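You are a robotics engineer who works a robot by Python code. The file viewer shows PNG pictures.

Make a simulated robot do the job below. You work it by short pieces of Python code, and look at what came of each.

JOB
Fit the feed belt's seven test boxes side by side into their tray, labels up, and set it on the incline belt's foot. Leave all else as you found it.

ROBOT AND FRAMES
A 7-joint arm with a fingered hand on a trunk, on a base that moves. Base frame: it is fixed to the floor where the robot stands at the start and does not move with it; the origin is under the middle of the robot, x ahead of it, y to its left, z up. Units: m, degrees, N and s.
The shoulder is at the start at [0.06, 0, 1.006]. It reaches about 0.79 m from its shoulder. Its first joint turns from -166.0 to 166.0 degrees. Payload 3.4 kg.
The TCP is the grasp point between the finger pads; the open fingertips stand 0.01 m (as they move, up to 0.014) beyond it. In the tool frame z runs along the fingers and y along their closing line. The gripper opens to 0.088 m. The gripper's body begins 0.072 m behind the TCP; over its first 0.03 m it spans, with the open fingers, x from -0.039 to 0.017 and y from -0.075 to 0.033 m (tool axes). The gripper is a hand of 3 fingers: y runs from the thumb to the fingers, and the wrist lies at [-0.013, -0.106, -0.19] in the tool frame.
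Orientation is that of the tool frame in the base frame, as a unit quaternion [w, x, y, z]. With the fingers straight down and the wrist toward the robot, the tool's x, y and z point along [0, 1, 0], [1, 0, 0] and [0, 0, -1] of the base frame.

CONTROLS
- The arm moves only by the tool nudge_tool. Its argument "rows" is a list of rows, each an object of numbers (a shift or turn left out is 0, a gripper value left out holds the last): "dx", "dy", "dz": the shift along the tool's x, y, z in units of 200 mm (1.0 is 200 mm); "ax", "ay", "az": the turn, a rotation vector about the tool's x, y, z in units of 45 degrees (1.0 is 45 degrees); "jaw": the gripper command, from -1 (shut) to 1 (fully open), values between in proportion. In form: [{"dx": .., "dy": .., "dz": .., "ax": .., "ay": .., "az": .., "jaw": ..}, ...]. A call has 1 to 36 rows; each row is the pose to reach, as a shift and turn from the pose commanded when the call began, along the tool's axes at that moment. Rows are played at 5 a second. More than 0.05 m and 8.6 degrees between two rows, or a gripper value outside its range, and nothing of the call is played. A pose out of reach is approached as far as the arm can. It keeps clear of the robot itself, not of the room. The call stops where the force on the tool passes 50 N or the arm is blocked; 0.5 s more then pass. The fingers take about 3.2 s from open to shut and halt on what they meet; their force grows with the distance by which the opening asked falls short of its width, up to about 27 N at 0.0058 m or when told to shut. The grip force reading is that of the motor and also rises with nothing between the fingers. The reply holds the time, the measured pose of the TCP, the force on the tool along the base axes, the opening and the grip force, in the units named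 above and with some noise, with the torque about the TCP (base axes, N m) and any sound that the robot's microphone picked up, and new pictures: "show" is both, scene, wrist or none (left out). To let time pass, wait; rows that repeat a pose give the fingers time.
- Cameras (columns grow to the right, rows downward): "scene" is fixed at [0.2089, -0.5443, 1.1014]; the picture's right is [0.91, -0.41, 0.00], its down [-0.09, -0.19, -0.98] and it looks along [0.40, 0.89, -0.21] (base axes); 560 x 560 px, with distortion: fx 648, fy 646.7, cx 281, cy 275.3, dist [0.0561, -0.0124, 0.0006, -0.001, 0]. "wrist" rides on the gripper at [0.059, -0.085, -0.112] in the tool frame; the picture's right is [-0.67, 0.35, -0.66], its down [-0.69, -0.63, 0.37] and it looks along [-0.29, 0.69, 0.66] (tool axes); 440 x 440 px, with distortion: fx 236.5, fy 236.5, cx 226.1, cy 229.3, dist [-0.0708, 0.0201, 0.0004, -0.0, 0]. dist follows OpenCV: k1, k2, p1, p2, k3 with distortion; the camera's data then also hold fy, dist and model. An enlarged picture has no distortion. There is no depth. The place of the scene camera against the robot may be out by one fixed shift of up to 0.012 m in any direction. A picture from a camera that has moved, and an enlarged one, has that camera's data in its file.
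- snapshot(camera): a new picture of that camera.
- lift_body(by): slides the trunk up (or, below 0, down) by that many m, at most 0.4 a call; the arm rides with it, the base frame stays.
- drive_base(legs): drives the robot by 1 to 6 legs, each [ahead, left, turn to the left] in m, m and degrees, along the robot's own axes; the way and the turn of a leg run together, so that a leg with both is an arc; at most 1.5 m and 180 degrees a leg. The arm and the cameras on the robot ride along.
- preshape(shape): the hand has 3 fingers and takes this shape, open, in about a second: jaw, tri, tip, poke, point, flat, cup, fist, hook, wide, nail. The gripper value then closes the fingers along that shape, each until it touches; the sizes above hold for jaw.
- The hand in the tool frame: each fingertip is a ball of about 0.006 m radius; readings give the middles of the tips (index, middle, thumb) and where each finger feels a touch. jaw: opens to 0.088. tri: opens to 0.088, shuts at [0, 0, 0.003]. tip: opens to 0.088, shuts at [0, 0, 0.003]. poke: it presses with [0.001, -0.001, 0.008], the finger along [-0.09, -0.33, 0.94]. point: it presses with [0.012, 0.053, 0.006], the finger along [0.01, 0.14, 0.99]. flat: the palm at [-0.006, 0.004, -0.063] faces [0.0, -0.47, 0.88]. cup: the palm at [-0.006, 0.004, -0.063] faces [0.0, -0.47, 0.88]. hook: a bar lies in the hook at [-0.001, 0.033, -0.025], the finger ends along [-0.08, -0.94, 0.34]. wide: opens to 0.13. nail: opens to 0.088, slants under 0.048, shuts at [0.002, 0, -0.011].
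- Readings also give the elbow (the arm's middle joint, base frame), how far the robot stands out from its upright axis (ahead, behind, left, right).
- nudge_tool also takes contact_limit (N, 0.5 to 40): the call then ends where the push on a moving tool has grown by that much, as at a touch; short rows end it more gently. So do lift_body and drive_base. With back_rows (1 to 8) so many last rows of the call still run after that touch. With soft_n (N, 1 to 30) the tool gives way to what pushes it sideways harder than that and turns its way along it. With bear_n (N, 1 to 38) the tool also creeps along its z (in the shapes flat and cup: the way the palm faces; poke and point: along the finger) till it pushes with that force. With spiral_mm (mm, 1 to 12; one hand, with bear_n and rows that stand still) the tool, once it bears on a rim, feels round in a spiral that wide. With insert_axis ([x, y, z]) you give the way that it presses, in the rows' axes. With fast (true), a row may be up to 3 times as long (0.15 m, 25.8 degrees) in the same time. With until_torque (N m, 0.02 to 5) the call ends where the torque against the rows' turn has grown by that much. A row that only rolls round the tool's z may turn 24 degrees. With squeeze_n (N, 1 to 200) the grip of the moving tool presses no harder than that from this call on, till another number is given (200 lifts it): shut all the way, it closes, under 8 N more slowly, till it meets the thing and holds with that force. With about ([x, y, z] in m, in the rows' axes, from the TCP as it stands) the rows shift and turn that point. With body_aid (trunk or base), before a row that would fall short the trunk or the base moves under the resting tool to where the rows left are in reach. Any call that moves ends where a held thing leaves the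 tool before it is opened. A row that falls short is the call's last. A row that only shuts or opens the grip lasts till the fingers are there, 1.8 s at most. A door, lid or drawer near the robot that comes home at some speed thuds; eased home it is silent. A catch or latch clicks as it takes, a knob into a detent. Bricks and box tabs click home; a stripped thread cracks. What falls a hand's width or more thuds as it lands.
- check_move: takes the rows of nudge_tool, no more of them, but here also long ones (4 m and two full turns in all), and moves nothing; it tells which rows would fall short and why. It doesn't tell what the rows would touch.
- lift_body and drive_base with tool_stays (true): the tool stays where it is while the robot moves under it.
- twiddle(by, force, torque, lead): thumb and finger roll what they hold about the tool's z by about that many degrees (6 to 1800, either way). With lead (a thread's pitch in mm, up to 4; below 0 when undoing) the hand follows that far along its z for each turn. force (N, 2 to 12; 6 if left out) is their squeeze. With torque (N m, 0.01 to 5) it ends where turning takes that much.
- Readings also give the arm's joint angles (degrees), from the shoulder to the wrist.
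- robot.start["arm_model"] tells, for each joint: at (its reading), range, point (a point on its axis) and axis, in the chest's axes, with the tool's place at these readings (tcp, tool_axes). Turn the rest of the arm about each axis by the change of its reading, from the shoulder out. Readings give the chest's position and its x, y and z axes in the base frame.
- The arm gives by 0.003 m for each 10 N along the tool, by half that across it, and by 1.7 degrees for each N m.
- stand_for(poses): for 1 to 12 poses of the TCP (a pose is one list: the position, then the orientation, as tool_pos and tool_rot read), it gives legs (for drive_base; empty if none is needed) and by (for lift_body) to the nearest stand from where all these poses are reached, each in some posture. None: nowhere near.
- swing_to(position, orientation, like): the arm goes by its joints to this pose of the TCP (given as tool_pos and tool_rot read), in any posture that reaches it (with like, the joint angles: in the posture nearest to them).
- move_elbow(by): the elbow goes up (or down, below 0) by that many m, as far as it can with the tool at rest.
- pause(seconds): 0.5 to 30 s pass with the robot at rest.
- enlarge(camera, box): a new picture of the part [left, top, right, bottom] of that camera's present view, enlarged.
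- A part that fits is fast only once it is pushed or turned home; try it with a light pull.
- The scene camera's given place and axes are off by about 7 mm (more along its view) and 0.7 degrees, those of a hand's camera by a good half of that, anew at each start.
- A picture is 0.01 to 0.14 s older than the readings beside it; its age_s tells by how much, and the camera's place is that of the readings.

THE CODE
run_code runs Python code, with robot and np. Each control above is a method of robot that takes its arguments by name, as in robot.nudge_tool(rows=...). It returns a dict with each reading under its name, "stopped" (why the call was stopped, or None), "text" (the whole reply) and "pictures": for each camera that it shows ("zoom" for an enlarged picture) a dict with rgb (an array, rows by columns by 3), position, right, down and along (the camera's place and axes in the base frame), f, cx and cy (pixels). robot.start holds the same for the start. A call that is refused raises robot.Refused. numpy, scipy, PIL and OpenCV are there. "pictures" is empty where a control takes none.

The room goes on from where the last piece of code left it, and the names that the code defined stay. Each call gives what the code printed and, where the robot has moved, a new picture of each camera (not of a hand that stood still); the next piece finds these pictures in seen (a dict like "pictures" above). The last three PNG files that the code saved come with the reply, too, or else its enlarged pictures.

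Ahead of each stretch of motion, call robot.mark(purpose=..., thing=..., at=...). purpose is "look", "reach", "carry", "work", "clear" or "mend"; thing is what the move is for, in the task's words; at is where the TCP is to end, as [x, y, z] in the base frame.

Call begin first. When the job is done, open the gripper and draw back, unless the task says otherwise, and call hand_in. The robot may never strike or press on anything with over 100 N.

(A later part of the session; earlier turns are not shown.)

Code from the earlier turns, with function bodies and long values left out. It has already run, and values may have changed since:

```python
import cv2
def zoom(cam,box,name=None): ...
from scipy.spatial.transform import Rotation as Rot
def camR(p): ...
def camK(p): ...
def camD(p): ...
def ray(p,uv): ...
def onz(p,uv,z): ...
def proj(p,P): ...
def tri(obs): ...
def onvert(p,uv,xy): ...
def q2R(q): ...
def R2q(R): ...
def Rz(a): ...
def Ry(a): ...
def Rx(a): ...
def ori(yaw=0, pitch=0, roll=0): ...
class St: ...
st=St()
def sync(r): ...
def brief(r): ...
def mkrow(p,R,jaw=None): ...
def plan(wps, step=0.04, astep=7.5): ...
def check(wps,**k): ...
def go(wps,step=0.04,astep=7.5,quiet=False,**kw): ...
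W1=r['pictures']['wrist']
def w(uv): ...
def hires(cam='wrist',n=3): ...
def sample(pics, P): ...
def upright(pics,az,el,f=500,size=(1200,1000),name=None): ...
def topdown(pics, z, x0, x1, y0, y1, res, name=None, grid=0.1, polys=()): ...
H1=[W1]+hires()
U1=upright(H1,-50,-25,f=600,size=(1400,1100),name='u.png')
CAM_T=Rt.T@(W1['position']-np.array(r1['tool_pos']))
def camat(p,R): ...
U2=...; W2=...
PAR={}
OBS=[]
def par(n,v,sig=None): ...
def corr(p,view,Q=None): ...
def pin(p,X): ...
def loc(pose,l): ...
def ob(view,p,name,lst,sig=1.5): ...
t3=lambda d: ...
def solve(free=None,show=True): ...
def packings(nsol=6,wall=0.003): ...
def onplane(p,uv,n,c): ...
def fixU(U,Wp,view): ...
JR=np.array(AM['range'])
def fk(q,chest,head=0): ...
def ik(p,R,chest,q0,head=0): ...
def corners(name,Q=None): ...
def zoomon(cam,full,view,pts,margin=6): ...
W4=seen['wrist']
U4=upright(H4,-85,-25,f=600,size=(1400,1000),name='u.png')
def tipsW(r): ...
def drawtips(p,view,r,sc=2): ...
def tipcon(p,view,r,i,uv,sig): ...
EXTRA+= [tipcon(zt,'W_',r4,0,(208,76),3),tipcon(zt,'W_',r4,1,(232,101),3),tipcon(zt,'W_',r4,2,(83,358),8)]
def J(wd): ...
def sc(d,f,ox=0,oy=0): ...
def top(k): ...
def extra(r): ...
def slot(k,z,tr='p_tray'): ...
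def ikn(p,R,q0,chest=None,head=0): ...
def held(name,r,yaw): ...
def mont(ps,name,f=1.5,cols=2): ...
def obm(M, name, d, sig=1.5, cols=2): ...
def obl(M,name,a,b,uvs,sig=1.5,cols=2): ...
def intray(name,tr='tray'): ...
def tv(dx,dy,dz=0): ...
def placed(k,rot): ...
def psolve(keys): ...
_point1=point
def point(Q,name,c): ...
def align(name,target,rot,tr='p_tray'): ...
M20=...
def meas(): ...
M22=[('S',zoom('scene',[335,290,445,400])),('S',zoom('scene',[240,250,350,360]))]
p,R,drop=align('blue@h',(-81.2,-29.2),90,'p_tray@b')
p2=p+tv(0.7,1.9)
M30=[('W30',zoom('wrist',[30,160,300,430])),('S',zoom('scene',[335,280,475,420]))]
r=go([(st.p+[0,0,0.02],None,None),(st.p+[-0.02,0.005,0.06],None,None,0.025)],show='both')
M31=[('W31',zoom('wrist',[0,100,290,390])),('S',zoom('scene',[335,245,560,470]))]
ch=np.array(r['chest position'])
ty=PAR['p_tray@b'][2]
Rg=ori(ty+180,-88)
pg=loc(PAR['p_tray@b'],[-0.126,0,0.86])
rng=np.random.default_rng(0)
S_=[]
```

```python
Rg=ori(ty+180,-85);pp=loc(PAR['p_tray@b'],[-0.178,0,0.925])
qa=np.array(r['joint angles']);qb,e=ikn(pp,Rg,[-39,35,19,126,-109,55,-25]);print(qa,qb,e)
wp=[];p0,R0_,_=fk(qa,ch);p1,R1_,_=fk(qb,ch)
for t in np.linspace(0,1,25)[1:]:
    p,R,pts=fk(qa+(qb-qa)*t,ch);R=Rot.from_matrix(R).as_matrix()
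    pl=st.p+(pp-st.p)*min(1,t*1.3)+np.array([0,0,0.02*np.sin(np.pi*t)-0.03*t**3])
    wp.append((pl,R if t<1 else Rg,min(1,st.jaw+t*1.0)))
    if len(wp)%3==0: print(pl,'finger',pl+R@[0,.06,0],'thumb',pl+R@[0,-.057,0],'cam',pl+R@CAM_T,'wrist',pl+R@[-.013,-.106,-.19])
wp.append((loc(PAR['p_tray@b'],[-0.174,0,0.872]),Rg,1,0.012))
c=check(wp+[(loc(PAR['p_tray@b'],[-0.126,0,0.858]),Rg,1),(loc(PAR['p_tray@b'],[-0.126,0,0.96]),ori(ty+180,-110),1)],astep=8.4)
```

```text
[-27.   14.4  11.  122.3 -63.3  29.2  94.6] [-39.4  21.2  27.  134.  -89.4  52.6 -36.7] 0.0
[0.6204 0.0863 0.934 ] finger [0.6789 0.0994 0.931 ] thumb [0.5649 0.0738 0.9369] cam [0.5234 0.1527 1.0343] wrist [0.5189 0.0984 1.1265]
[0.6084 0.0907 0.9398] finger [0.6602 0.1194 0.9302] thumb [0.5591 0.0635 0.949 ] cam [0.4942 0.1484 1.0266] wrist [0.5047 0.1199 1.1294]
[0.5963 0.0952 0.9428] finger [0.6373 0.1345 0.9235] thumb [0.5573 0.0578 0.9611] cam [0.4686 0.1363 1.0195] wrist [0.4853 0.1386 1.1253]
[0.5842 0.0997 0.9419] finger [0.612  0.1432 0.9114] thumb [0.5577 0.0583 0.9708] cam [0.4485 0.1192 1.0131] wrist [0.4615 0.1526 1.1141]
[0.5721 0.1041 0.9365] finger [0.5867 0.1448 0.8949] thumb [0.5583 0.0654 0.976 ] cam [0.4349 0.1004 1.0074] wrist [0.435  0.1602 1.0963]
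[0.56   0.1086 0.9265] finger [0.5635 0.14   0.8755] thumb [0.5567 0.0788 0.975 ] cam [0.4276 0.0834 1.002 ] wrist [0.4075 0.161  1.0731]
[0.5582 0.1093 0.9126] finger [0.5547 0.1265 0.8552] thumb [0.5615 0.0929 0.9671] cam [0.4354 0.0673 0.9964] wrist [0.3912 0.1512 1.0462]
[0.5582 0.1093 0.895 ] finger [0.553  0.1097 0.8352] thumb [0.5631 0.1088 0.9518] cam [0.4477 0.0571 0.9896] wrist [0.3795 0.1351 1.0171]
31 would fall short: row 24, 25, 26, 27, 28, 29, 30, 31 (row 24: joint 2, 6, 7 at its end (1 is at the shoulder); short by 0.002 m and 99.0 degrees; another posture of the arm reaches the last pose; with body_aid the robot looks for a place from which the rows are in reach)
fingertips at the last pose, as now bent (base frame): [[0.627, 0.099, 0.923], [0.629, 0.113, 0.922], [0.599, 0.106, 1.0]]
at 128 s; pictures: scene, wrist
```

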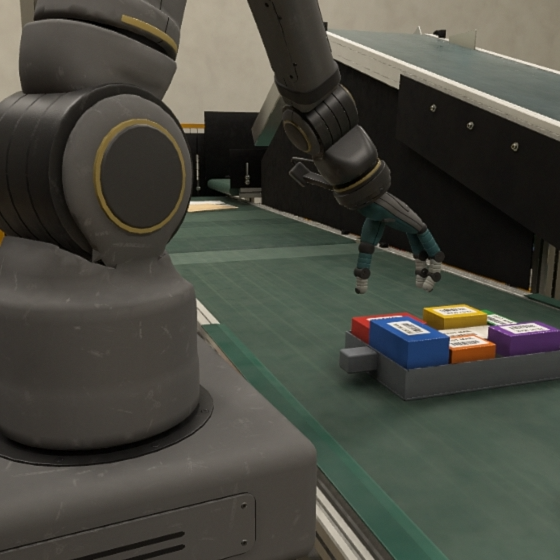

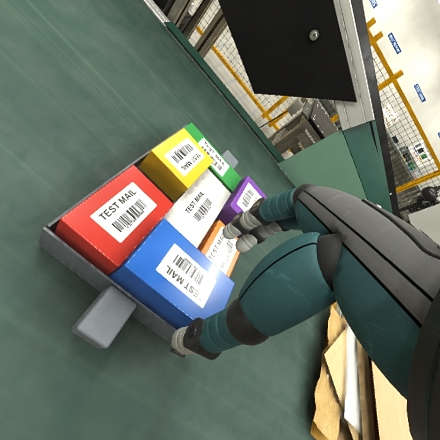

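```python
def rows_of(P):
    rows=[mkrow(*x) for x in P];prev=np.zeros(3)
    for rw in rows:
        a=np.array([rw['ax'],rw['ay'],rw['az']]);n=np.linalg.norm(a)
        if n>1:
            b=a*(n-8)/n
            if np.linalg.norm(b-prev)<np.linalg.norm(a-prev): a=b
        rw.update(ax=float(a[0]),ay=float(a[1]),az=float(a[2]));prev=a
    return rows
def check(wps,**k):
    P,_=plan(wps,**k); r=robot.check_move(rows=rows_of(P)[:36]); print(len(P),r['text']); return r
def go(wps,step=0.04,astep=7.5,quiet=False,**kw):
    P,end=plan(wps,step,astep)
    assert len(P)<=36,len(P)
    r=robot.nudge_tool(rows=rows_of(P),**kw)
    st.p,st.R,st.jaw=end; st.last=r
    e=np.array(r['tool_pos'])-st.p; ea=np.degrees(Rot.from_matrix(st.R.T@q2R(r['tool_rot'])).magnitude())
    if r['stopped'] or np.linalg.norm(e)>0.008: sync(r); print('RESYNC')
    if not quiet: brief(r); print('err',e,round(ea,2))
    return r
print([round(45*np.linalg.norm([a['ax'],a['ay'],a['az']]),1) for a in rows_of(plan(wp,astep=8.4)[0])])
c=check(wp+[(loc(PAR['p_tray@b'],[-0.126,0,0.858]),Rg,1),(loc(PAR['p_tray@b'],[-0.126,0,0.96]),ori(ty+180,-110),1)],astep=8.4)
```

```text
[np.float64(7.4), np.float64(15.0), np.float64(22.5), np.float64(30.1), np.float64(37.7), np.float64(45.3), np.float64(52.9), np.float64(60.4), np.float64(68.0), np.float64(75.6), np.float64(83.1), np.float64(90.6), np.float64(98.2), np.float64(105.7), np.float64(113.2), np.float64(120.7), np.float64(128.2), np.float64(135.6), np.float64(143.1), np.float64(150.5), np.float64(157.9), np.float64(165.3), np.float64(172.7), np.float64(180.1), np.float64(180.1), np.float64(180.1)]
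31 every row is in reach
fingertips at the last pose, as now bent (base frame): [[0.627, 0.099, 0.923], [0.629, 0.113, 0.922], [0.599, 0.106, 1.0]]
at 128 s; pictures: scene, wrist
```

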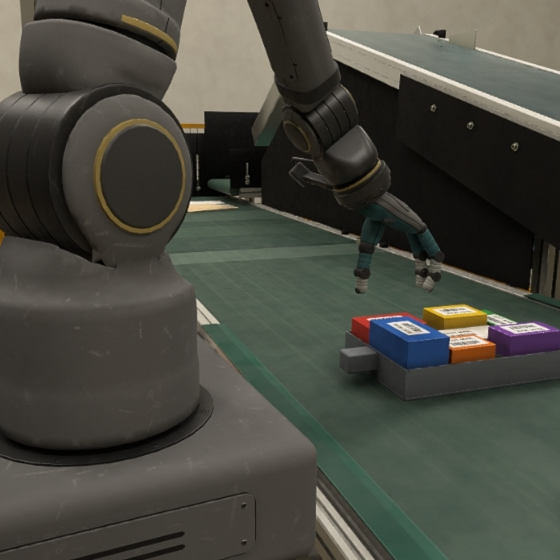

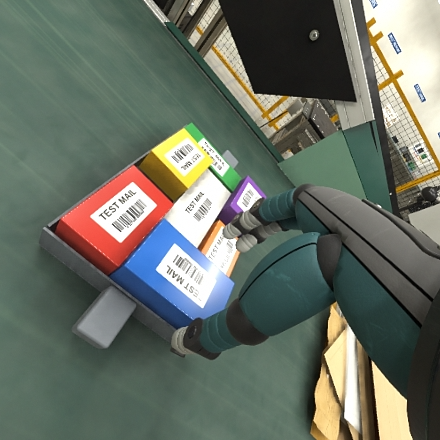

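```python
wp[-1]=(loc(PAR['p_tray@b'],[-0.172,-0.002,0.874]),Rg,1,0.011)
robot.mark(purpose='reach',thing='tray (near lug)',at=loc(PAR['p_tray@b'],[-0.124,-0.002,0.862]).tolist())
r=go(wp,astep=8.4,show='both');r32=r;print(r['fingertips'])
M32=[('W32',zoom('wrist',[140,120,320,300])),('S',zoom('scene',[240,270,380,410]))]
mont([m[1] for m in M32],'m.png')
```

```text
stopped : None | clock : 133.8 | tool_pos : [0.5627, 0.1073, 0.8735] | tool_rot : [0.462, -0.501, 0.538, -0.495] | ft_force : [0.3, 0.3, -0.5] | torque : [0.0, -0.02, 0.0] | grip_width : 0.0858 | grasp_force : 0.1 | joint angles : [-42.7, 32.7, 21.5, 132.0, -100.5, 54.0, -25.3] | elbow : [0.3732, -0.0039, 1.2751] | robot x, y, heading : [0.1999, -0.1251, -0.1] | trunk travel left (down, up) : [-0.547, 0.043] | 
  + joints allow a turn about the tool's z of : [50.0, -180.0]
  + stops so far : 1
err [-0.0013  0.0005 -0.0005] 0.33
[[0.0058, 0.0488, 0.0019], [-0.0104, 0.0499, 0.0043], [-0.0005, -0.0508, 0.0007]]
at 134 s; pictures: scene, wrist, m.png
```

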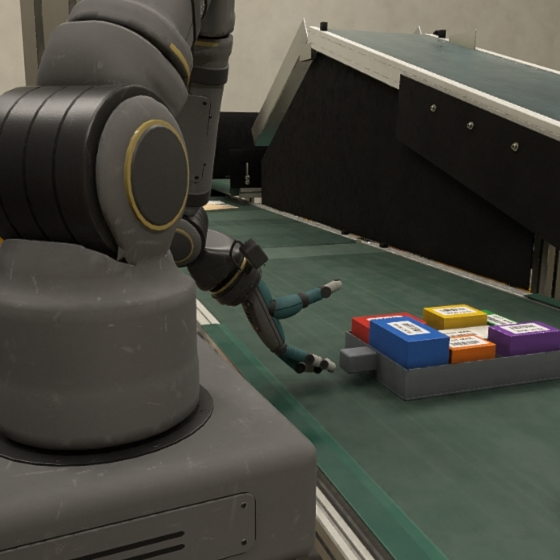

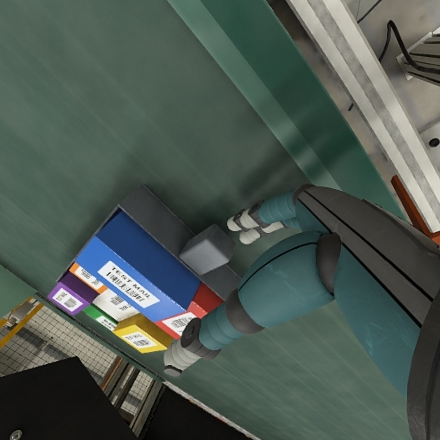

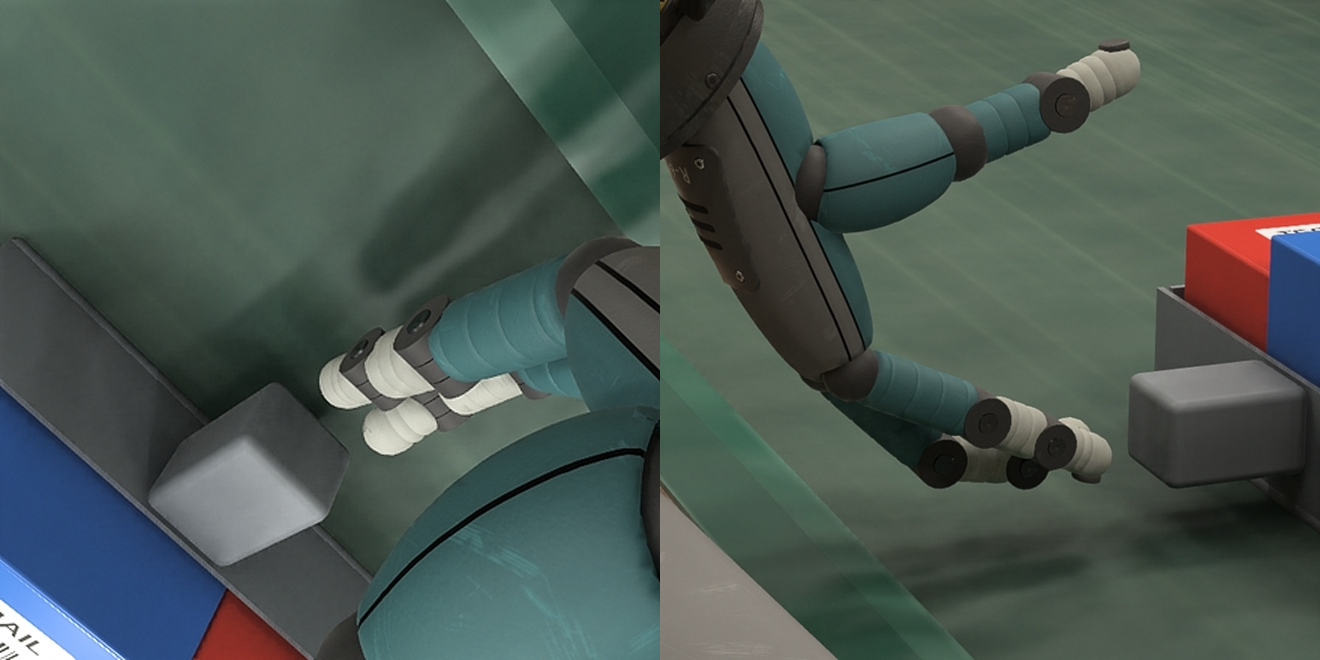

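```python
def toolpt(M,uv,r,xt):
    i=int(uv[0]//660)+2*int(uv[1]//660);view,p=M[i];f=660/p['rgb'].shape[0]
    o,d=ray(corr(p,view),((uv[0]%660+.5)/f-.5,(uv[1]%660+.5)/f-.5));R=q2R(r['tool_rot']);o=R.T@(o-np.array(r['tool_pos']));d=R.T@d
    return o+d*(xt-o[0])/d[0]
FG={}
for n,uv,xt in [('iMCP',(848,373),.008),('iPIP',(987,423),.013),('iDIP',(1055,447),.012),('iTIP',(1092,455),.0058),('mPIP',(941,464),-.004),('mDIP',(1024,468),-.004),('mTIP',(1070,438),-.0104),('tIP',(1065,105),.007),('tTIP',(1117,68),0),('tMCP',(955,143),0),('mPIPlow',(941,489),-.004),('mPIPtop',(941,439),-.004),('iDIPtop',(1055,424),.012),('inail',(1088,483),.006)]:
    FG[n]=toolpt(M32,uv,r32,xt);W_=q2R(r32['tool_rot'])@FG[n]+r32['tool_pos'];print(n,FG[n]*1000,'height',round((W_[2]-PAR['zb'][0])*1000,1))
print((tipsW(r32)[:,2]-PAR['zb'][0])*1000)
def mp(M,uv):
    i=int(uv[0]//660)+2*int(uv[1]//660);view,p=M[i];f=660/p['rgb'].shape[0]
    return (corr(p,view),((uv[0]%660+.5)/f-.5,(uv[1]%660+.5)/f-.5))
for a,b in [((987,423),(418,322)),((1055,447),(359,350))]:
    X,e=tri([mp(M32,a),mp(M32,b)]);print(q2R(r32['tool_rot']).T@(X-r32['tool_pos'])*1000,e)
```

```text
iMCP [  8.      22.4748 -65.5138] height 54.5
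iPIP [ 13.      34.9718 -29.2136] height 39.1
iDIP [12.     42.3703 -9.4111] height 30.1
iTIP [ 5.8    47.2011  4.2277] height 24.1
mPIP [ -4.      51.5328 -33.2419] height 22.9
mDIP [-4.     53.5755 -9.9207] height 19.0
mTIP [-10.4     48.2453   5.4183] height 23.0
tIP [  7.     -45.0743 -13.568 ] height 117.6
tTIP [  0.     -53.0354   3.0888] height 124.1
tMCP [  0.     -33.705  -39.1847] height 108.3
mPIPlow [ -4.      58.2678 -32.6023] height 16.2
mPIPtop [ -4.      44.8234 -33.8791] height 29.7
iDIPtop [ 12.      36.2657 -10.0458] height 36.2
inail [ 6.     54.6526  3.8031] height 16.8
[ 22.7439  21.4689 122.1134]
[ 14.5321  34.6671 -30.4221] [0.0006, 0.0006]
[ 12.7157  42.4237 -10.2901] [0.0006, 0.0006]
at 134 s; pictures: none, as the robot has not moved
```

```python
TIPM=np.array([-0.009,0.0285,0.003])
def lugpose(X,Y,H,psi,pitch,rho=0,tip=None,T=None):
    # X from the near wall's outer face (mm), Y, H above belt of the middle fingertip's centre
    T=PAR['p_tray@b'] if T is None else T;tip=TIPM if tip is None else tip
    R=ori(T[2]+180-psi,pitch)@Rz(rho)
    c=loc(T,[-0.114+X/1000,Y/1000,PAR['zb'][0]+H/1000]);return c-R@tip,R
a=lugpose(-60,22,28,30,-74,tip=np.array([-0.009,0.038,0.003]));b=lugpose(-45,38,20,58,-63);c_=lugpose(-20,28,11,72,-58)
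wp=[(*a,J(0.064)),(*b,J(0.045)),(*c_,None,0.012)]
c=check(wp+[(*lugpose(-13.5,8.5,7.5,72,-58),None),(*lugpose(-13,8.5,25,55,-75,8),None),(*lugpose(-10,8.5,40,0,-94),None)])
if 'every row' in c['text']:
    robot.mark(purpose='reach',thing='tray (near lug)',at=lugpose(-13.5,8.5,7.5,72,-58)[0].tolist())
    r=go(wp,show='both');r33=r;print(r['fingertips'])
    M33=[('W33',zoom('wrist',[150,160,310,320])),('S',zoom('scene',[300,285,400,385]))]
    mont([m[1] for m in M33],'m.png')
```

```text
26 every row is in reach
fingertips at the last pose, as now bent (base frame): [[0.612, 0.099, 0.821], [0.616, 0.115, 0.82], [0.605, 0.105, 0.92]]
stopped : None | clock : 136.9 | tool_pos : [0.5978, 0.1196, 0.8392] | tool_rot : [0.059, -0.103, 0.869, -0.481] | ft_force : [-0.2, -0.1, 0.7] | torque : [0.0, 0.0, -0.01] | grip_width : 0.0455 | grasp_force : 0.1 | joint angles : [-28.2, 55.0, 27.6, 80.5, -43.2, 68.5, -32.5] | elbow : [0.4567, -0.0044, 1.1988] | robot x, y, heading : [0.1999, -0.1251, -0.1] | trunk travel left (down, up) : [-0.547, 0.043] | 
  + joints allow a turn about the tool's z of : [170.0, -50.0]
  + stops so far : 1
err [-0.0006 -0.0001  0.0005] 0.29
[[0.0052, 0.0288, 0.0031], [-0.009, 0.0288, 0.0033], [0.0003, -0.0288, 0.0035]]
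at 137 s; pictures: scene, wrist, m.png
```

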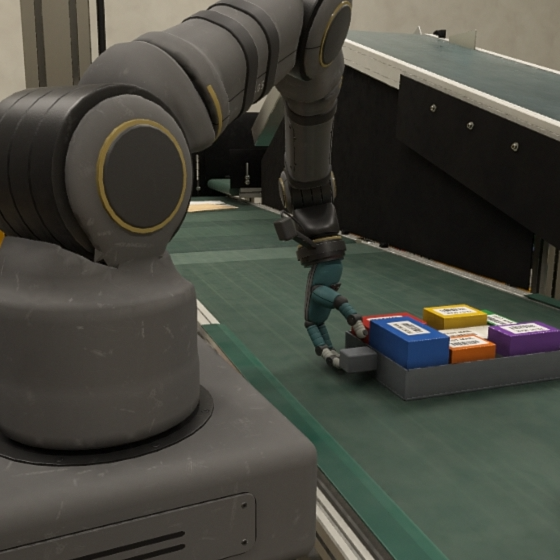

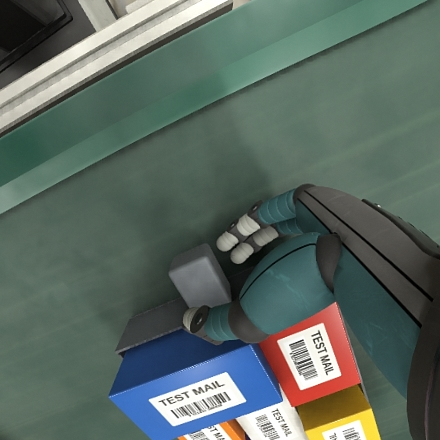

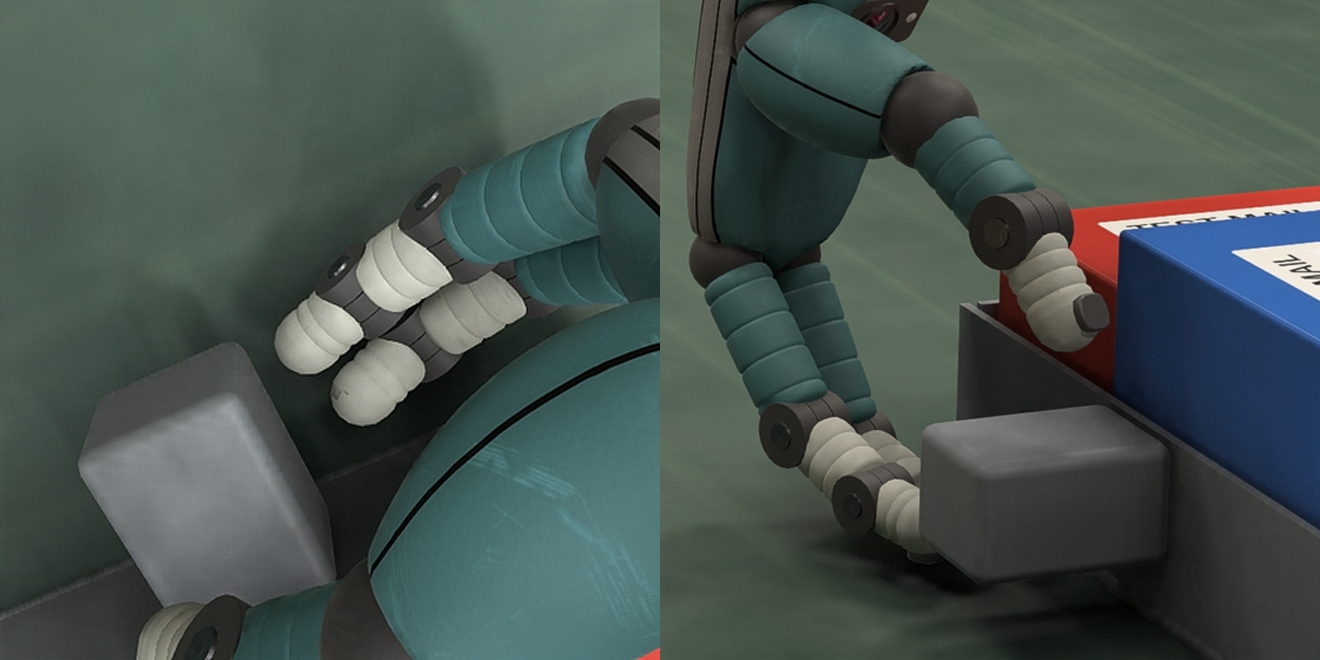

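```python
def totray(X,T=None):
    T=PAR['p_tray@b'] if T is None else T
    return ((np.array(X)-[T[0],T[1],PAR['zb'][0]])@Rz(T[2])+[0.114,0,0])*1000
for n,a,b in [('iPIP',(782,434),(428,196)),('iDIP',(852,503),(339,268)),('tIP',(997,232),(201,645)),('lug-+t',(918,425),(241,394))]:
    X,e=tri([mp(M33,a),mp(M33,b)]);print(n,q2R(r33['tool_rot']).T@(X-r33['tool_pos'])*1000,totray(X),e)
for n,uv,xt in [('mDIP',(424,345),-.009),('mPIP',(500,275),-.009),('mTIP',(363,394),-.009),('iTIP',(307,342),.005)]:
    v=toolpt(M33,uv,r33,xt);print(n,v*1000,totray(q2R(r33['tool_rot'])@v+r33['tool_pos']))
print(totray(tipsW(r33)))
```

```text
iPIP [ 13.0645  35.222  -31.0125] [-51.3689  52.0293  23.7973] [0.0005, 0.0005]
iDIP [ 11.0994  32.9274 -10.0475] [-43.6658  34.5596  14.6249] [0.0002, 0.0002]
tIP [  5.8821 -35.3021 -15.1673] [-29.1614   5.7503  75.1917] [0.0011, 0.0011]
lug-+t [12.9562  3.9555 -4.6052] [-39.3985  14.9395  36.2878] [0.0003, 0.0003]
mDIP [ -9.      33.585  -11.4562] [-24.9999  42.1699  14.8844]
mPIP [ -9.      44.6754 -25.0087] [-30.3006  58.7134  12.6751]
mTIP [-9.     26.6938  0.547 ] [-20.7722  29.0013  14.3565]
iTIP [ 5.     26.4569  0.9364] [-33.9633  24.2896  14.3024]
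[[-33.9629  23.6694  11.1676]
 [-20.39    27.8469  11.1105]
 [-20.0151  -4.3088  59.7948]]
at 137 s; pictures: none, as the robot has not moved
```

```python
TIPM=np.array([-0.009,0.0288,0.0033])
wp=[(*lugpose(-18.8,24.5,7.8,72,-60),None,0.003),(*lugpose(-13.5,8.2,7.7,72,-60),None,0.003)]
r=go(wp,contact_limit=3,show='both');r34=r;print(r['fingertips']);print(totray(tipsW(r)))
M34=[('W34',zoom('wrist',[150,170,310,330])),('S',zoom('scene',[310,290,410,390]))]
mont([m[1] for m in M34],'m.png')
```

```text
RESYNC
stopped : stopped in row 7: the force on the tool changed by as much as was asked; the commanded pose now lies on the row's line, as far along as the tool got | clock : 138.8 | tool_pos : [0.6027, 0.1093, 0.8363] | tool_rot : [0.061, -0.102, 0.861, -0.495] | ft_force : [0.2, -0.9, 0.2] | torque : [0.02, 0.0, 0.02] | grip_width : 0.0447 | grasp_force : 0.1 | joint angles : [-28.5, 55.1, 26.5, 81.0, -44.0, 68.9, -32.3] | elbow : [0.4555, -0.0046, 1.1966] | robot x, y, heading : [0.1999, -0.1251, -0.1] | trunk travel left (down, up) : [-0.547, 0.043] | 
  + touch : [[0.0041, 0.025, 0.0017], [-0.009, 0.0434, -0.0029], None]
  + joints allow a turn about the tool's z of : [170.0, -50.0]
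  + stops so far : 1
  + stopped in row 7 : the force on the tool changed by as much as was asked; the commanded pose now lies on the row's line, as far along as the tool got
err [-0.0005  0.0089  0.0001] 0.35
[[0.005, 0.0283, 0.0031], [-0.0087, 0.0268, 0.0025], [0.0003, -0.0288, 0.0035]]
[[-27.7879  12.7627   8.2996]
 [-14.6786  16.7265   9.9535]
 [-14.6177 -13.5214  57.4764]]
at 139 s; pictures: scene, wrist, m.png
```

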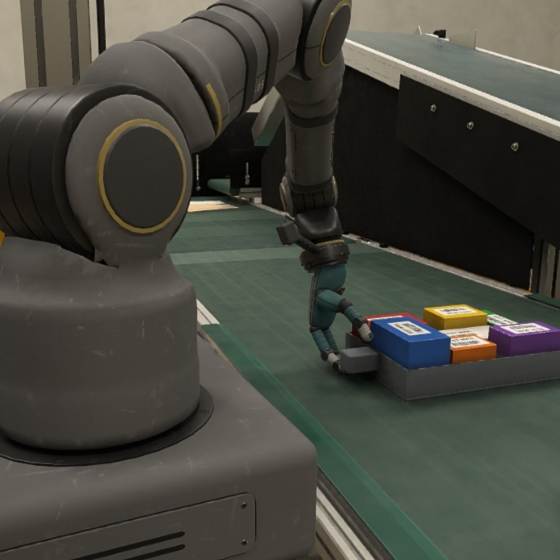

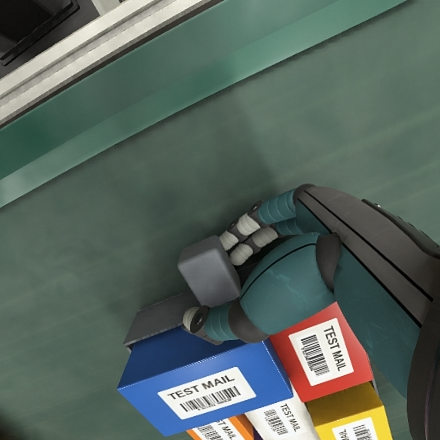

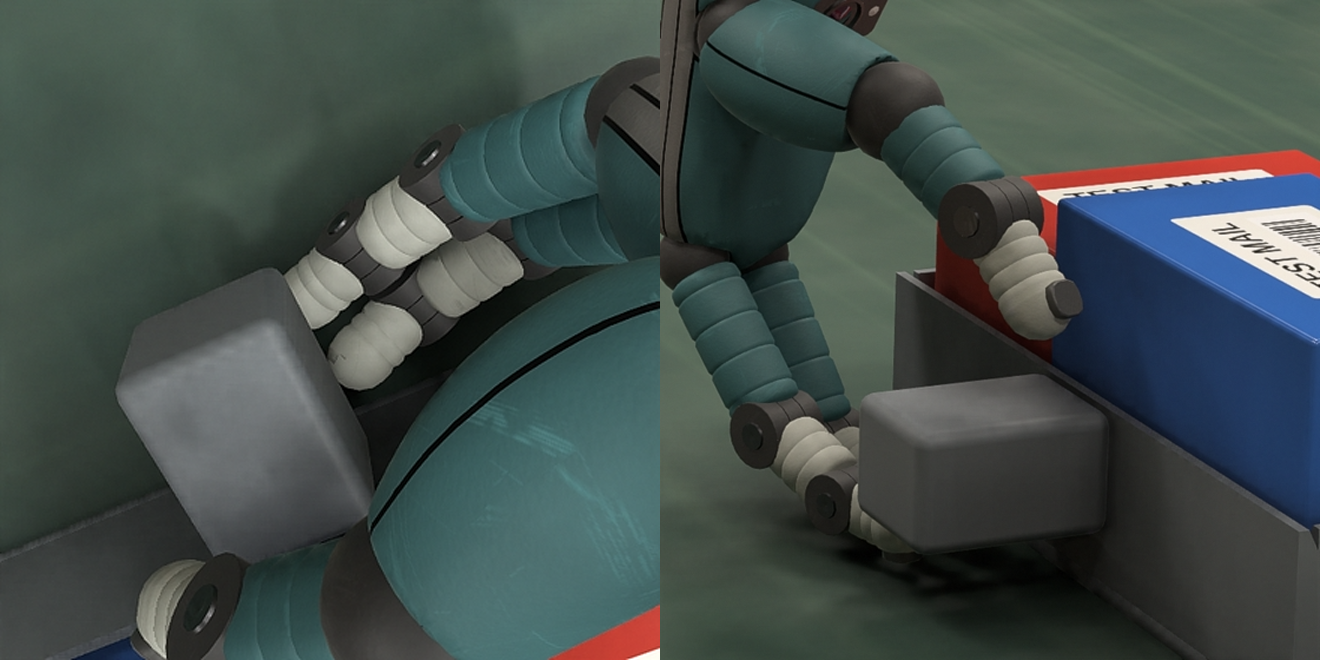

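```python
def newtray(tag,frm): par('p_tray@'+tag,PAR['p_tray@'+frm],[.01,.01,4])
newtray('c','b')
M35=[('W34',zoom('wrist',[100,280,260,440])),('W34',zoom('wrist',[220,280,380,440])),('S',zoom('scene',[335,295,455,415])),('S',zoom('scene',[440,290,560,410]))]
mont([m[1] for m in M35],'m.png')
```

```text
at 139 s; pictures: m.png
```

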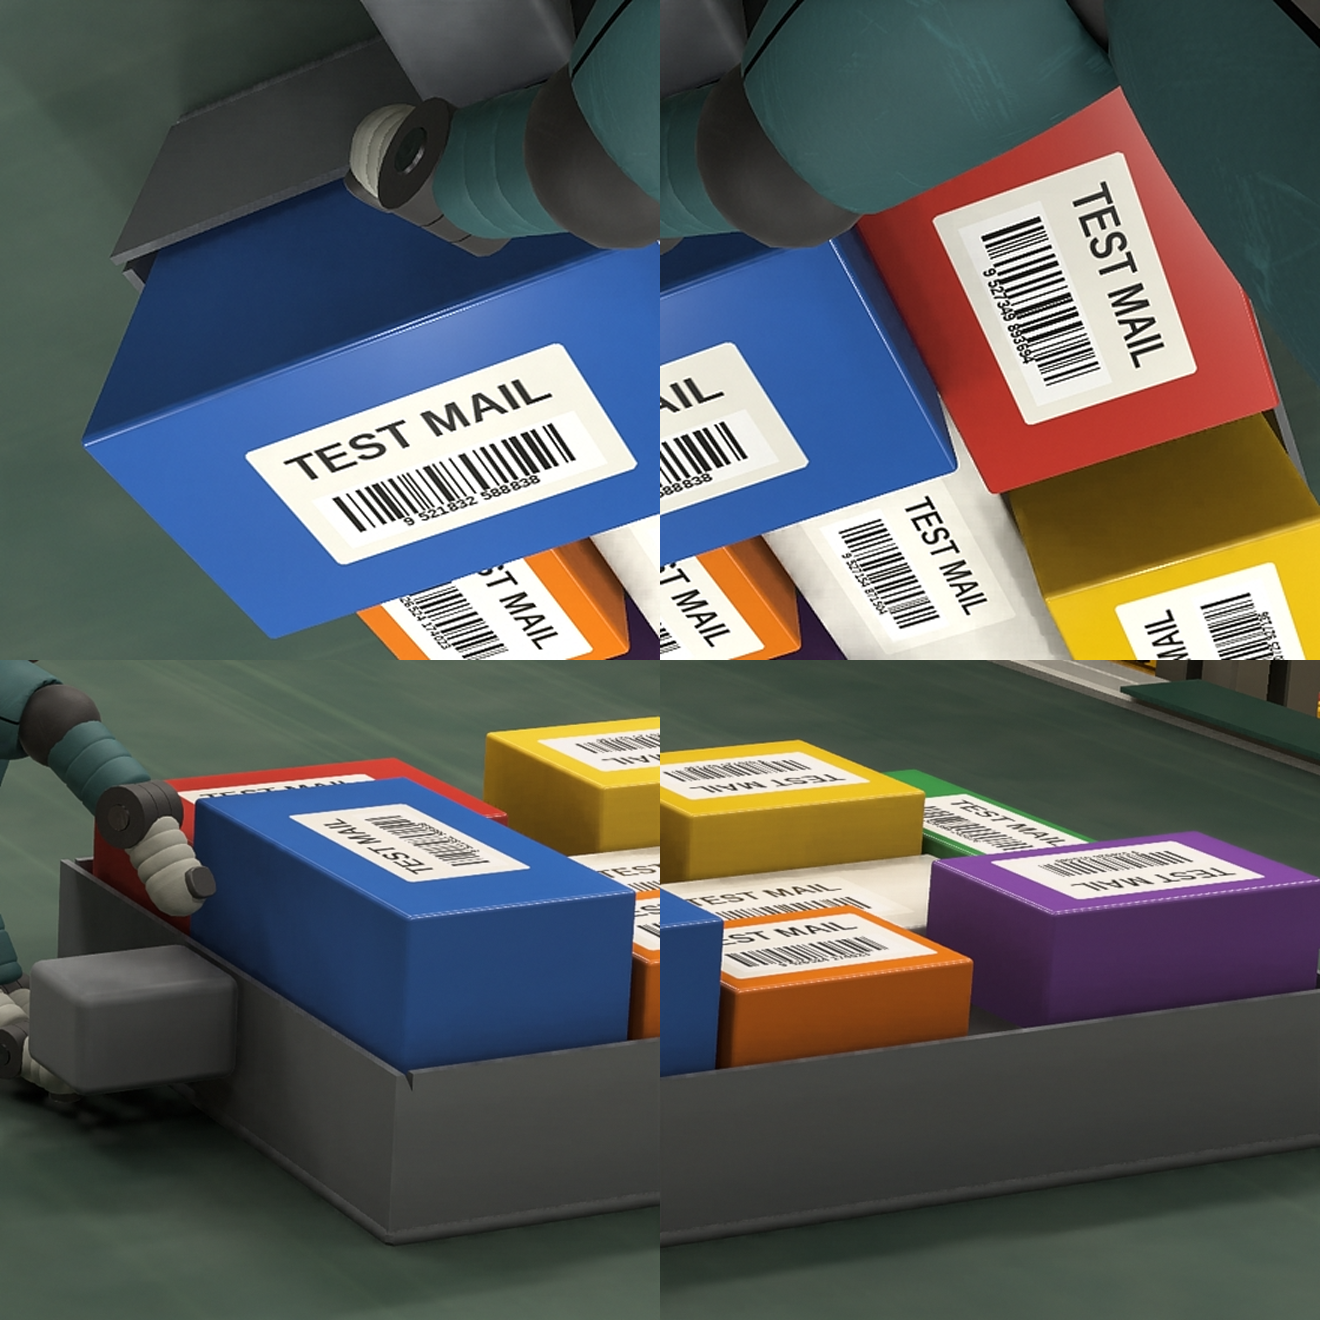

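```python
def trayTF(Q,tag):
    P=Q['p_tray@'+tag];a=np.radians(P[2]);c,s_=np.cos(a),np.sin(a)
    R=np.array([[c,-s_,0],[s_,c,0],[0,0,1]])@cv2.Rodrigues(np.radians([P[4],P[5],0.]))[0]
    return np.array([P[0],P[1],Q['zb'][0]+P[3]]),R
_point2=point
def point(Q,name,c):
    if '$' in name:
        n,t=name.split('$');X=_point1(Q,n,c);P=Q['p_tray']
        l=loc([0,0,-P[2]],X-[P[0],P[1],Q['zb'][0]]);o,R=trayTF(Q,t);return o+R@l
    return _point2(Q,name,c)
def newtray(tag,init):
    par('p_tray@'+tag,list(init)+[0]*(6-len(init)),[.05,.05,15,.05,15,15])
def qsolve(free):
    global OBS,EXTRA
    O,E=OBS,EXTRA;tag=[f for f in free if f.startswith('p_tray@')][0].split('@')[1]
    OBS=[o for o in O if o[2].endswith('$'+tag)];EXTRA=[]
    try: solve(free)
    finally: OBS,EXTRA=[o for o in O if not o[2].endswith('$'+tag)],E
def tl(X,tag):
    o,R=trayTF(PAR,tag);return np.round(((np.array(X)-o)@R+[0.114,0,0])*1000,1)
def touches(r,tag):
    R=q2R(r['tool_rot'])
    print('tips (index, middle, thumb)',tl(tipsW(r),tag).tolist())
    print('touch',[None if t is None else tl(R@np.array(t)+r['tool_pos'],tag).tolist() for t in r.get('touch',[])])
newtray('c',PAR['p_tray@b'])
obm(M35,'blue@t$c',[('-+t',(81,443)),('--t',(273,640)),('+-t',(958,469)),('++t',(195,799)),('+-t',(395,777)),('-+t',(411,919)),('--t',(636,892))])
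obm(M35,'tray$c',[('--t',(110,259)),('--b',(176,119)),('-+t',(61,860)),('--t',(396,1074)),('--b',(391,1246))],2)
obm(M35,'red@t$c',[('+-t',(991,495)),('++t',(1279,404)),('++t',(401,757))]);obm(M35,'yellow@t$c',[('--t',(486,733)),('-+t',(800,739)),('++t',(925,791))]);obm(M35,'purple@t$c',[('-+t',(930,863)),('--t',(1052,914)),('++t',(1195,830))])
qsolve(['p_tray@c','W34']);touches(r34,'c')
```

```text
p_tray@c [ 0.7362  0.096  -3.7506  0.      0.0258 -0.0789] +- [0.0005 0.0006 0.097  0.0002 0.1117 0.0936]
W34 [-0.0001  0.001   0.0003 -0.0229 -0.0038  0.1133] +- [0.0006 0.0004 0.0004 0.1064 0.1088 0.1093]
bad S blue@t$c (1, -1, 1) [9.5599 0.2274]
bad S red@t$c (1, 1, 1) [-3.9557  1.3704]
rms 1.1377574235895758
tips (index, middle, thumb) [[-28.2, 14.1, 8.5], [-15.0, 18.0, 10.1], [-15.1, -12.3, 57.6]]
touch [[-27.2, 13.9, 12.0], [-18.6, 30.5, -1.5], None]
at 139 s; pictures: none, as the robot has not moved
```

```python
Tc=PAR['p_tray@c'][:3]
wp=[(*lugpose(-14.5,17.5,8.0,80,-47,T=Tc),None,0.003),(*lugpose(-13.3,10.5,8.0,80,-47,T=Tc),None,0.0025)]
robot.mark(purpose='reach',thing='tray (near lug)',at=wp[-1][0].tolist())
r=go(wp,astep=5,contact_limit=7,show='both');r36=r;print(r['fingertips']);touches(r,'c')
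M36=[('W36',zoom('wrist',[150,170,310,330])),('S',zoom('scene',[310,290,410,390]))]
mont([m[1] for m in M36],'m.png')
```

```text
stopped : None | clock : 140.5 | tool_pos : [0.6021, 0.0985, 0.8315] | tool_rot : [0.022, -0.05, 0.915, -0.4] | ft_force : [-0.3, 2.1, -0.4] | torque : [0.0, -0.01, -0.01] | grip_width : 0.0457 | grasp_force : 0.0 | joint angles : [-17.9, 49.7, 30.0, 89.4, -37.5, 57.5, -32.7] | elbow : [0.4644, -0.0421, 1.2199] | robot x, y, heading : [0.1999, -0.125, -0.1] | trunk travel left (down, up) : [-0.547, 0.043] | 
  + touch : [[0.0059, 0.0259, -0.0009], None, None]
  + joints allow a turn about the tool's z of : [170.0, -70.0]
  + stops so far : 1
err [-0.0007  0.0018 -0.0018] 0.23
[[0.0053, 0.029, 0.0038], [-0.0091, 0.0289, 0.0042], [0.0003, -0.0288, 0.0035]]
tips (index, middle, thumb) [[-28.1, 9.5, 5.8], [-13.9, 11.6, 5.6], [-16.4, -28.1, 48.5]]
touch [[-28.9, 10.7, 11.3], None, None]
at 140 s; pictures: scene, wrist, m.png
```

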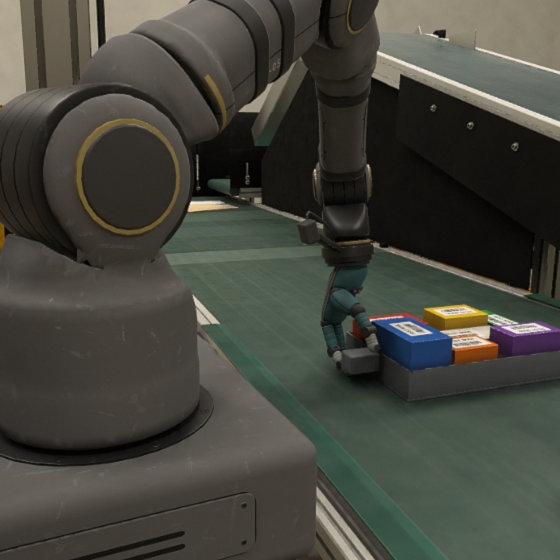

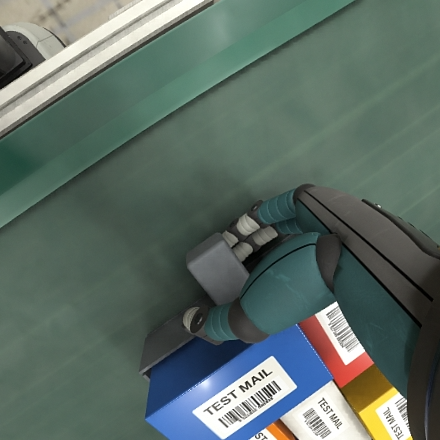

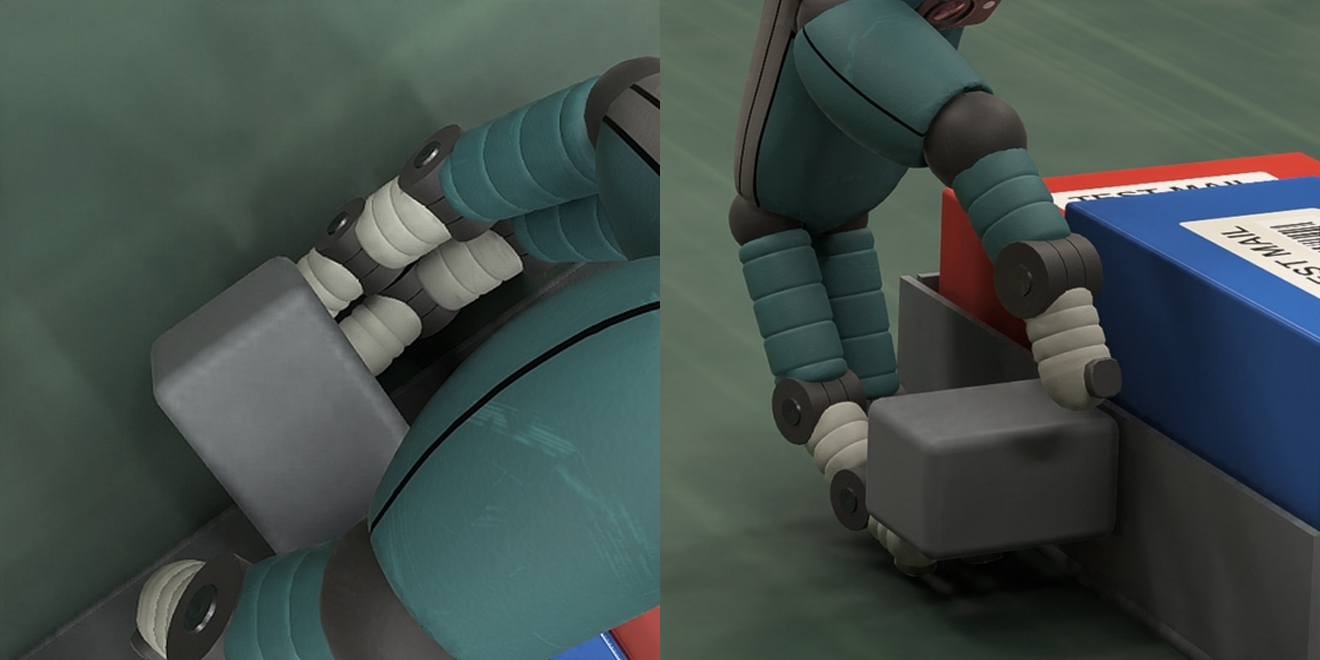

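```python
wp=[(*lugpose(-13.3,9.2,9.5,80,-57,T=Tc),None,0.003),(*lugpose(-12.8,7.8,19,80,-74,T=Tc),None,0.004),(*lugpose(-10.8,5.8,40,80,-98,T=Tc),None,0.006)]+[(None,None,None)]*3
robot.mark(purpose='reach',thing='tray (near lug)',at=wp[2][0].tolist())
r=go(wp,astep=5,show='both');r37=r;print(r['fingertips']);touches(r,'c')
M37=[('W37',zoom('wrist',[150,190,310,350])),('S',zoom('scene',[310,270,410,370])),('W37',zoom('wrist',[90,230,300,440])),('S',zoom('scene',[380,260,560,440]))]
mont([m[1] for m in M37],'m.png')
```

```text
stopped : None | clock : 143.4 | tool_pos : [0.6012, 0.1171, 0.8689] | tool_rot : [-0.043, 0.039, -0.655, 0.754] | ft_force : [-0.1, -0.3, -1.7] | torque : [0.04, 0.01, 0.0] | grip_width : 0.0456 | grasp_force : 0.0 | joint angles : [-50.1, 87.1, 12.1, 29.5, -50.9, 113.1, -38.9] | elbow : [0.4215, 0.0771, 1.0522] | robot x, y, heading : [0.1999, -0.1251, -0.1] | trunk travel left (down, up) : [-0.547, 0.043] | 
  + mean force : [0.42, -0.27, -2.55]
  + touch : [[0.0042, 0.0232, 0.0033], [-0.0101, 0.025, 0.0036], None]
  + joints allow a turn about the tool's z of : [130.0, 0.0]
  + stops so far : 1
err [-0.0011  0.0009 -0.0011] 0.43
[[0.0055, 0.0278, 0.0036], [-0.0102, 0.0285, 0.0028], [0.0003, -0.0288, 0.0035]]
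tips (index, middle, thumb) [[-26.2, 3.9, 40.1], [-10.8, 7.4, 39.2], [-22.3, 12.8, 96.1]]
touch [[-25.0, 5.1, 44.6], [-10.9, 7.1, 42.8], None]
at 143 s; pictures: scene, wrist, m.png
```

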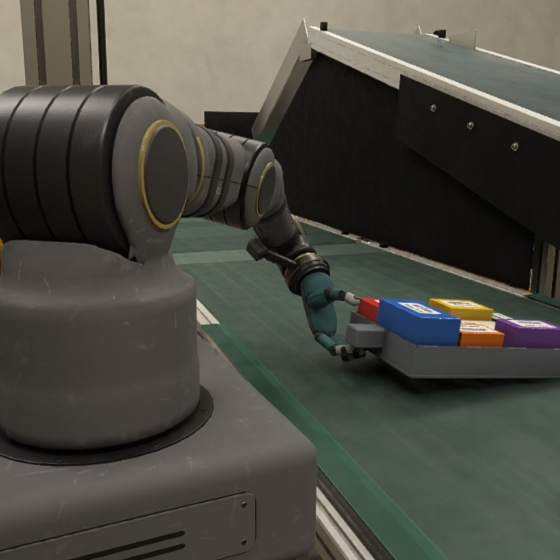

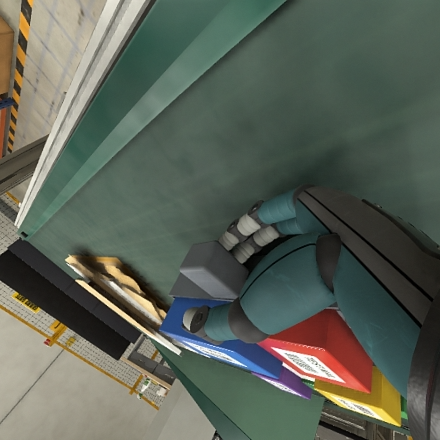

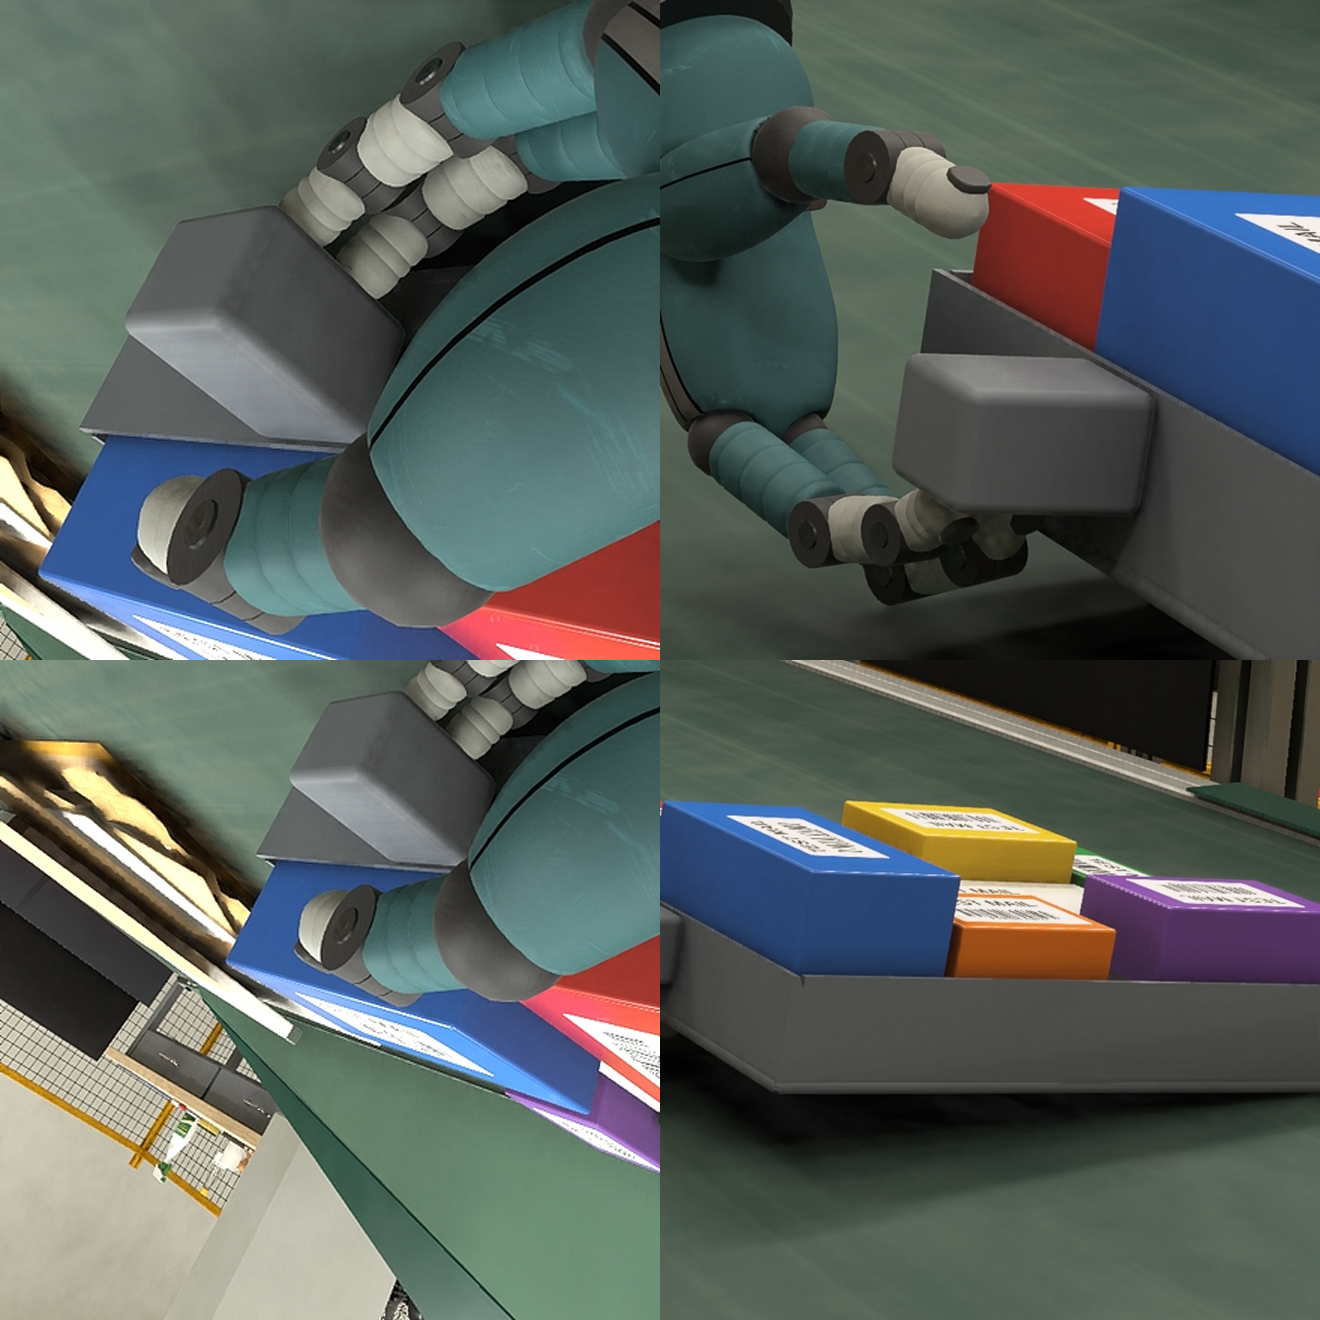

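```python
newtray('d',[*PAR['p_tray@c'][:3],0.015,0,7])
obm(M37,'tray$d',[('--t',(80,429)),('-+t',(933,269)),('--t',(795,975)),('--b',(776,1093))],2)
obm(M37,'blue@t$d',[('-+t',(36,575)),('++t',(1122,188)),('+-t',(592,1116)),('++t',(449,1025)),('-+t',(812,876)),('--t',(961,876))])
obm(M37,'red@t$d',[('-+t',(991,184))]);obm(M37,'yellow@t$d',[('--t',(846,801)),('-+t',(990,807)),('++t',(1078,842))],2);obm(M37,'purple@t$d',[('-+t',(1085,877)),('--t',(1165,912))],2)
obm(M37,'lugN$d',[('-+t',(216,313)),('-+b',(280,203)),('--t',(121,324)),('--b',(178,220)),('--b',(939,515)),('+-b',(1138,514))],4)
qsolve(['p_tray@d','W37']);touches(r37,'d')
```

```text
p_tray@d [ 0.7376  0.0949 -3.1503  0.0143  0.1952  7.3121] +- [0.0005 0.0007 0.1463 0.0003 0.1617 0.1555]
W37 [ 0.0001  0.0022 -0.0003 -0.0358 -0.0047  0.0101] +- [0.0007 0.0006 0.0006 0.115  0.1148 0.1135]
bad W37 blue@t$d (1, 1, 1) [3.5776 3.0395]
bad S purple@t$d (-1, -1, 1) [ 4.9326 -2.546 ]
bad S lugN$d (-1, -1, 0) [14.1376 -1.3459]
rms 1.0452853606169354
tips (index, middle, thumb) [[-29.7, 6.4, 7.3], [-14.4, 9.8, 8.4], [-33.0, 15.4, 63.4]]
touch [[-29.2, 7.6, 12.0], [-14.9, 9.5, 12.0], None]
at 143 s; pictures: none, as the robot has not moved
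```

```python
wp=[]
for t in np.linspace(0,1,15)[1:]:
    rho=np.interp(t,[0,0.22,0.86,1],[0,12,12,9])
    wp.append((*lugpose(-10.8+1.2*min(1,t/0.22),5.8,40,80*(1-t)-0.6*t,-98+2*t,rho,T=Tc),None))
wp.append((*lugpose(-9.6,4.5,40,-0.6,-96,0,T=Tc),None))
c=check(wp,astep=8)
if 'every row' in c['text']:
    robot.mark(purpose='reach',thing='tray (near lug)',at=wp[-1][0].tolist())
    r=go(wp,astep=8,show='both');r38=r;print(r['fingertips']);touches(r,'d')
    M38=[('W38',zoom('wrist',[130,180,290,340])),('S',zoom('scene',[310,270,410,370])),('W38',zoom('wrist',[50,170,260,380])),('S',zoom('scene',[380,260,560,440]))]
    mont([m[1] for m in M38],'m.png')
```

```text
16 every row is in reach
fingertips at the last pose, as now bent (base frame): [[0.611, 0.096, 0.842], [0.612, 0.111, 0.841], [0.605, 0.101, 0.899]]
stopped : None | clock : 147.2 | tool_pos : [0.6037, 0.101, 0.8687] | tool_rot : [-0.508, 0.462, -0.487, 0.539] | ft_force : [-0.2, -0.1, -2.4] | torque : [0.01, 0.03, -0.01] | grip_width : 0.0455 | grasp_force : 0.1 | joint angles : [-56.2, 39.8, 3.6, 128.2, -110.4, 55.7, -14.4] | elbow : [0.3688, 0.0314, 1.2518] | robot x, y, heading : [0.1999, -0.1251, -0.1] | trunk travel left (down, up) : [-0.547, 0.043] | 
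  + touch : [[0.0046, 0.0248, 0.0037], [-0.0092, 0.0237, 0.0042], None]
  + joints allow a turn about the tool's z of : [30.0, -180.0]
  + stops so far : 1
err [-0.0027  0.0011 -0.0016] 0.42
[[0.005, 0.0299, 0.0026], [-0.0092, 0.0282, 0.003], [0.0003, -0.0288, 0.0035]]
tips (index, middle, thumb) [[-16.4, -6.3, 6.4], [-16.3, 7.9, 8.1], [-28.6, -1.3, 63.8]]
touch [[-16.4, -5.9, 11.6], [-16.2, 7.9, 12.7], None]
at 147 s; pictures: scene, wrist, m.png
```

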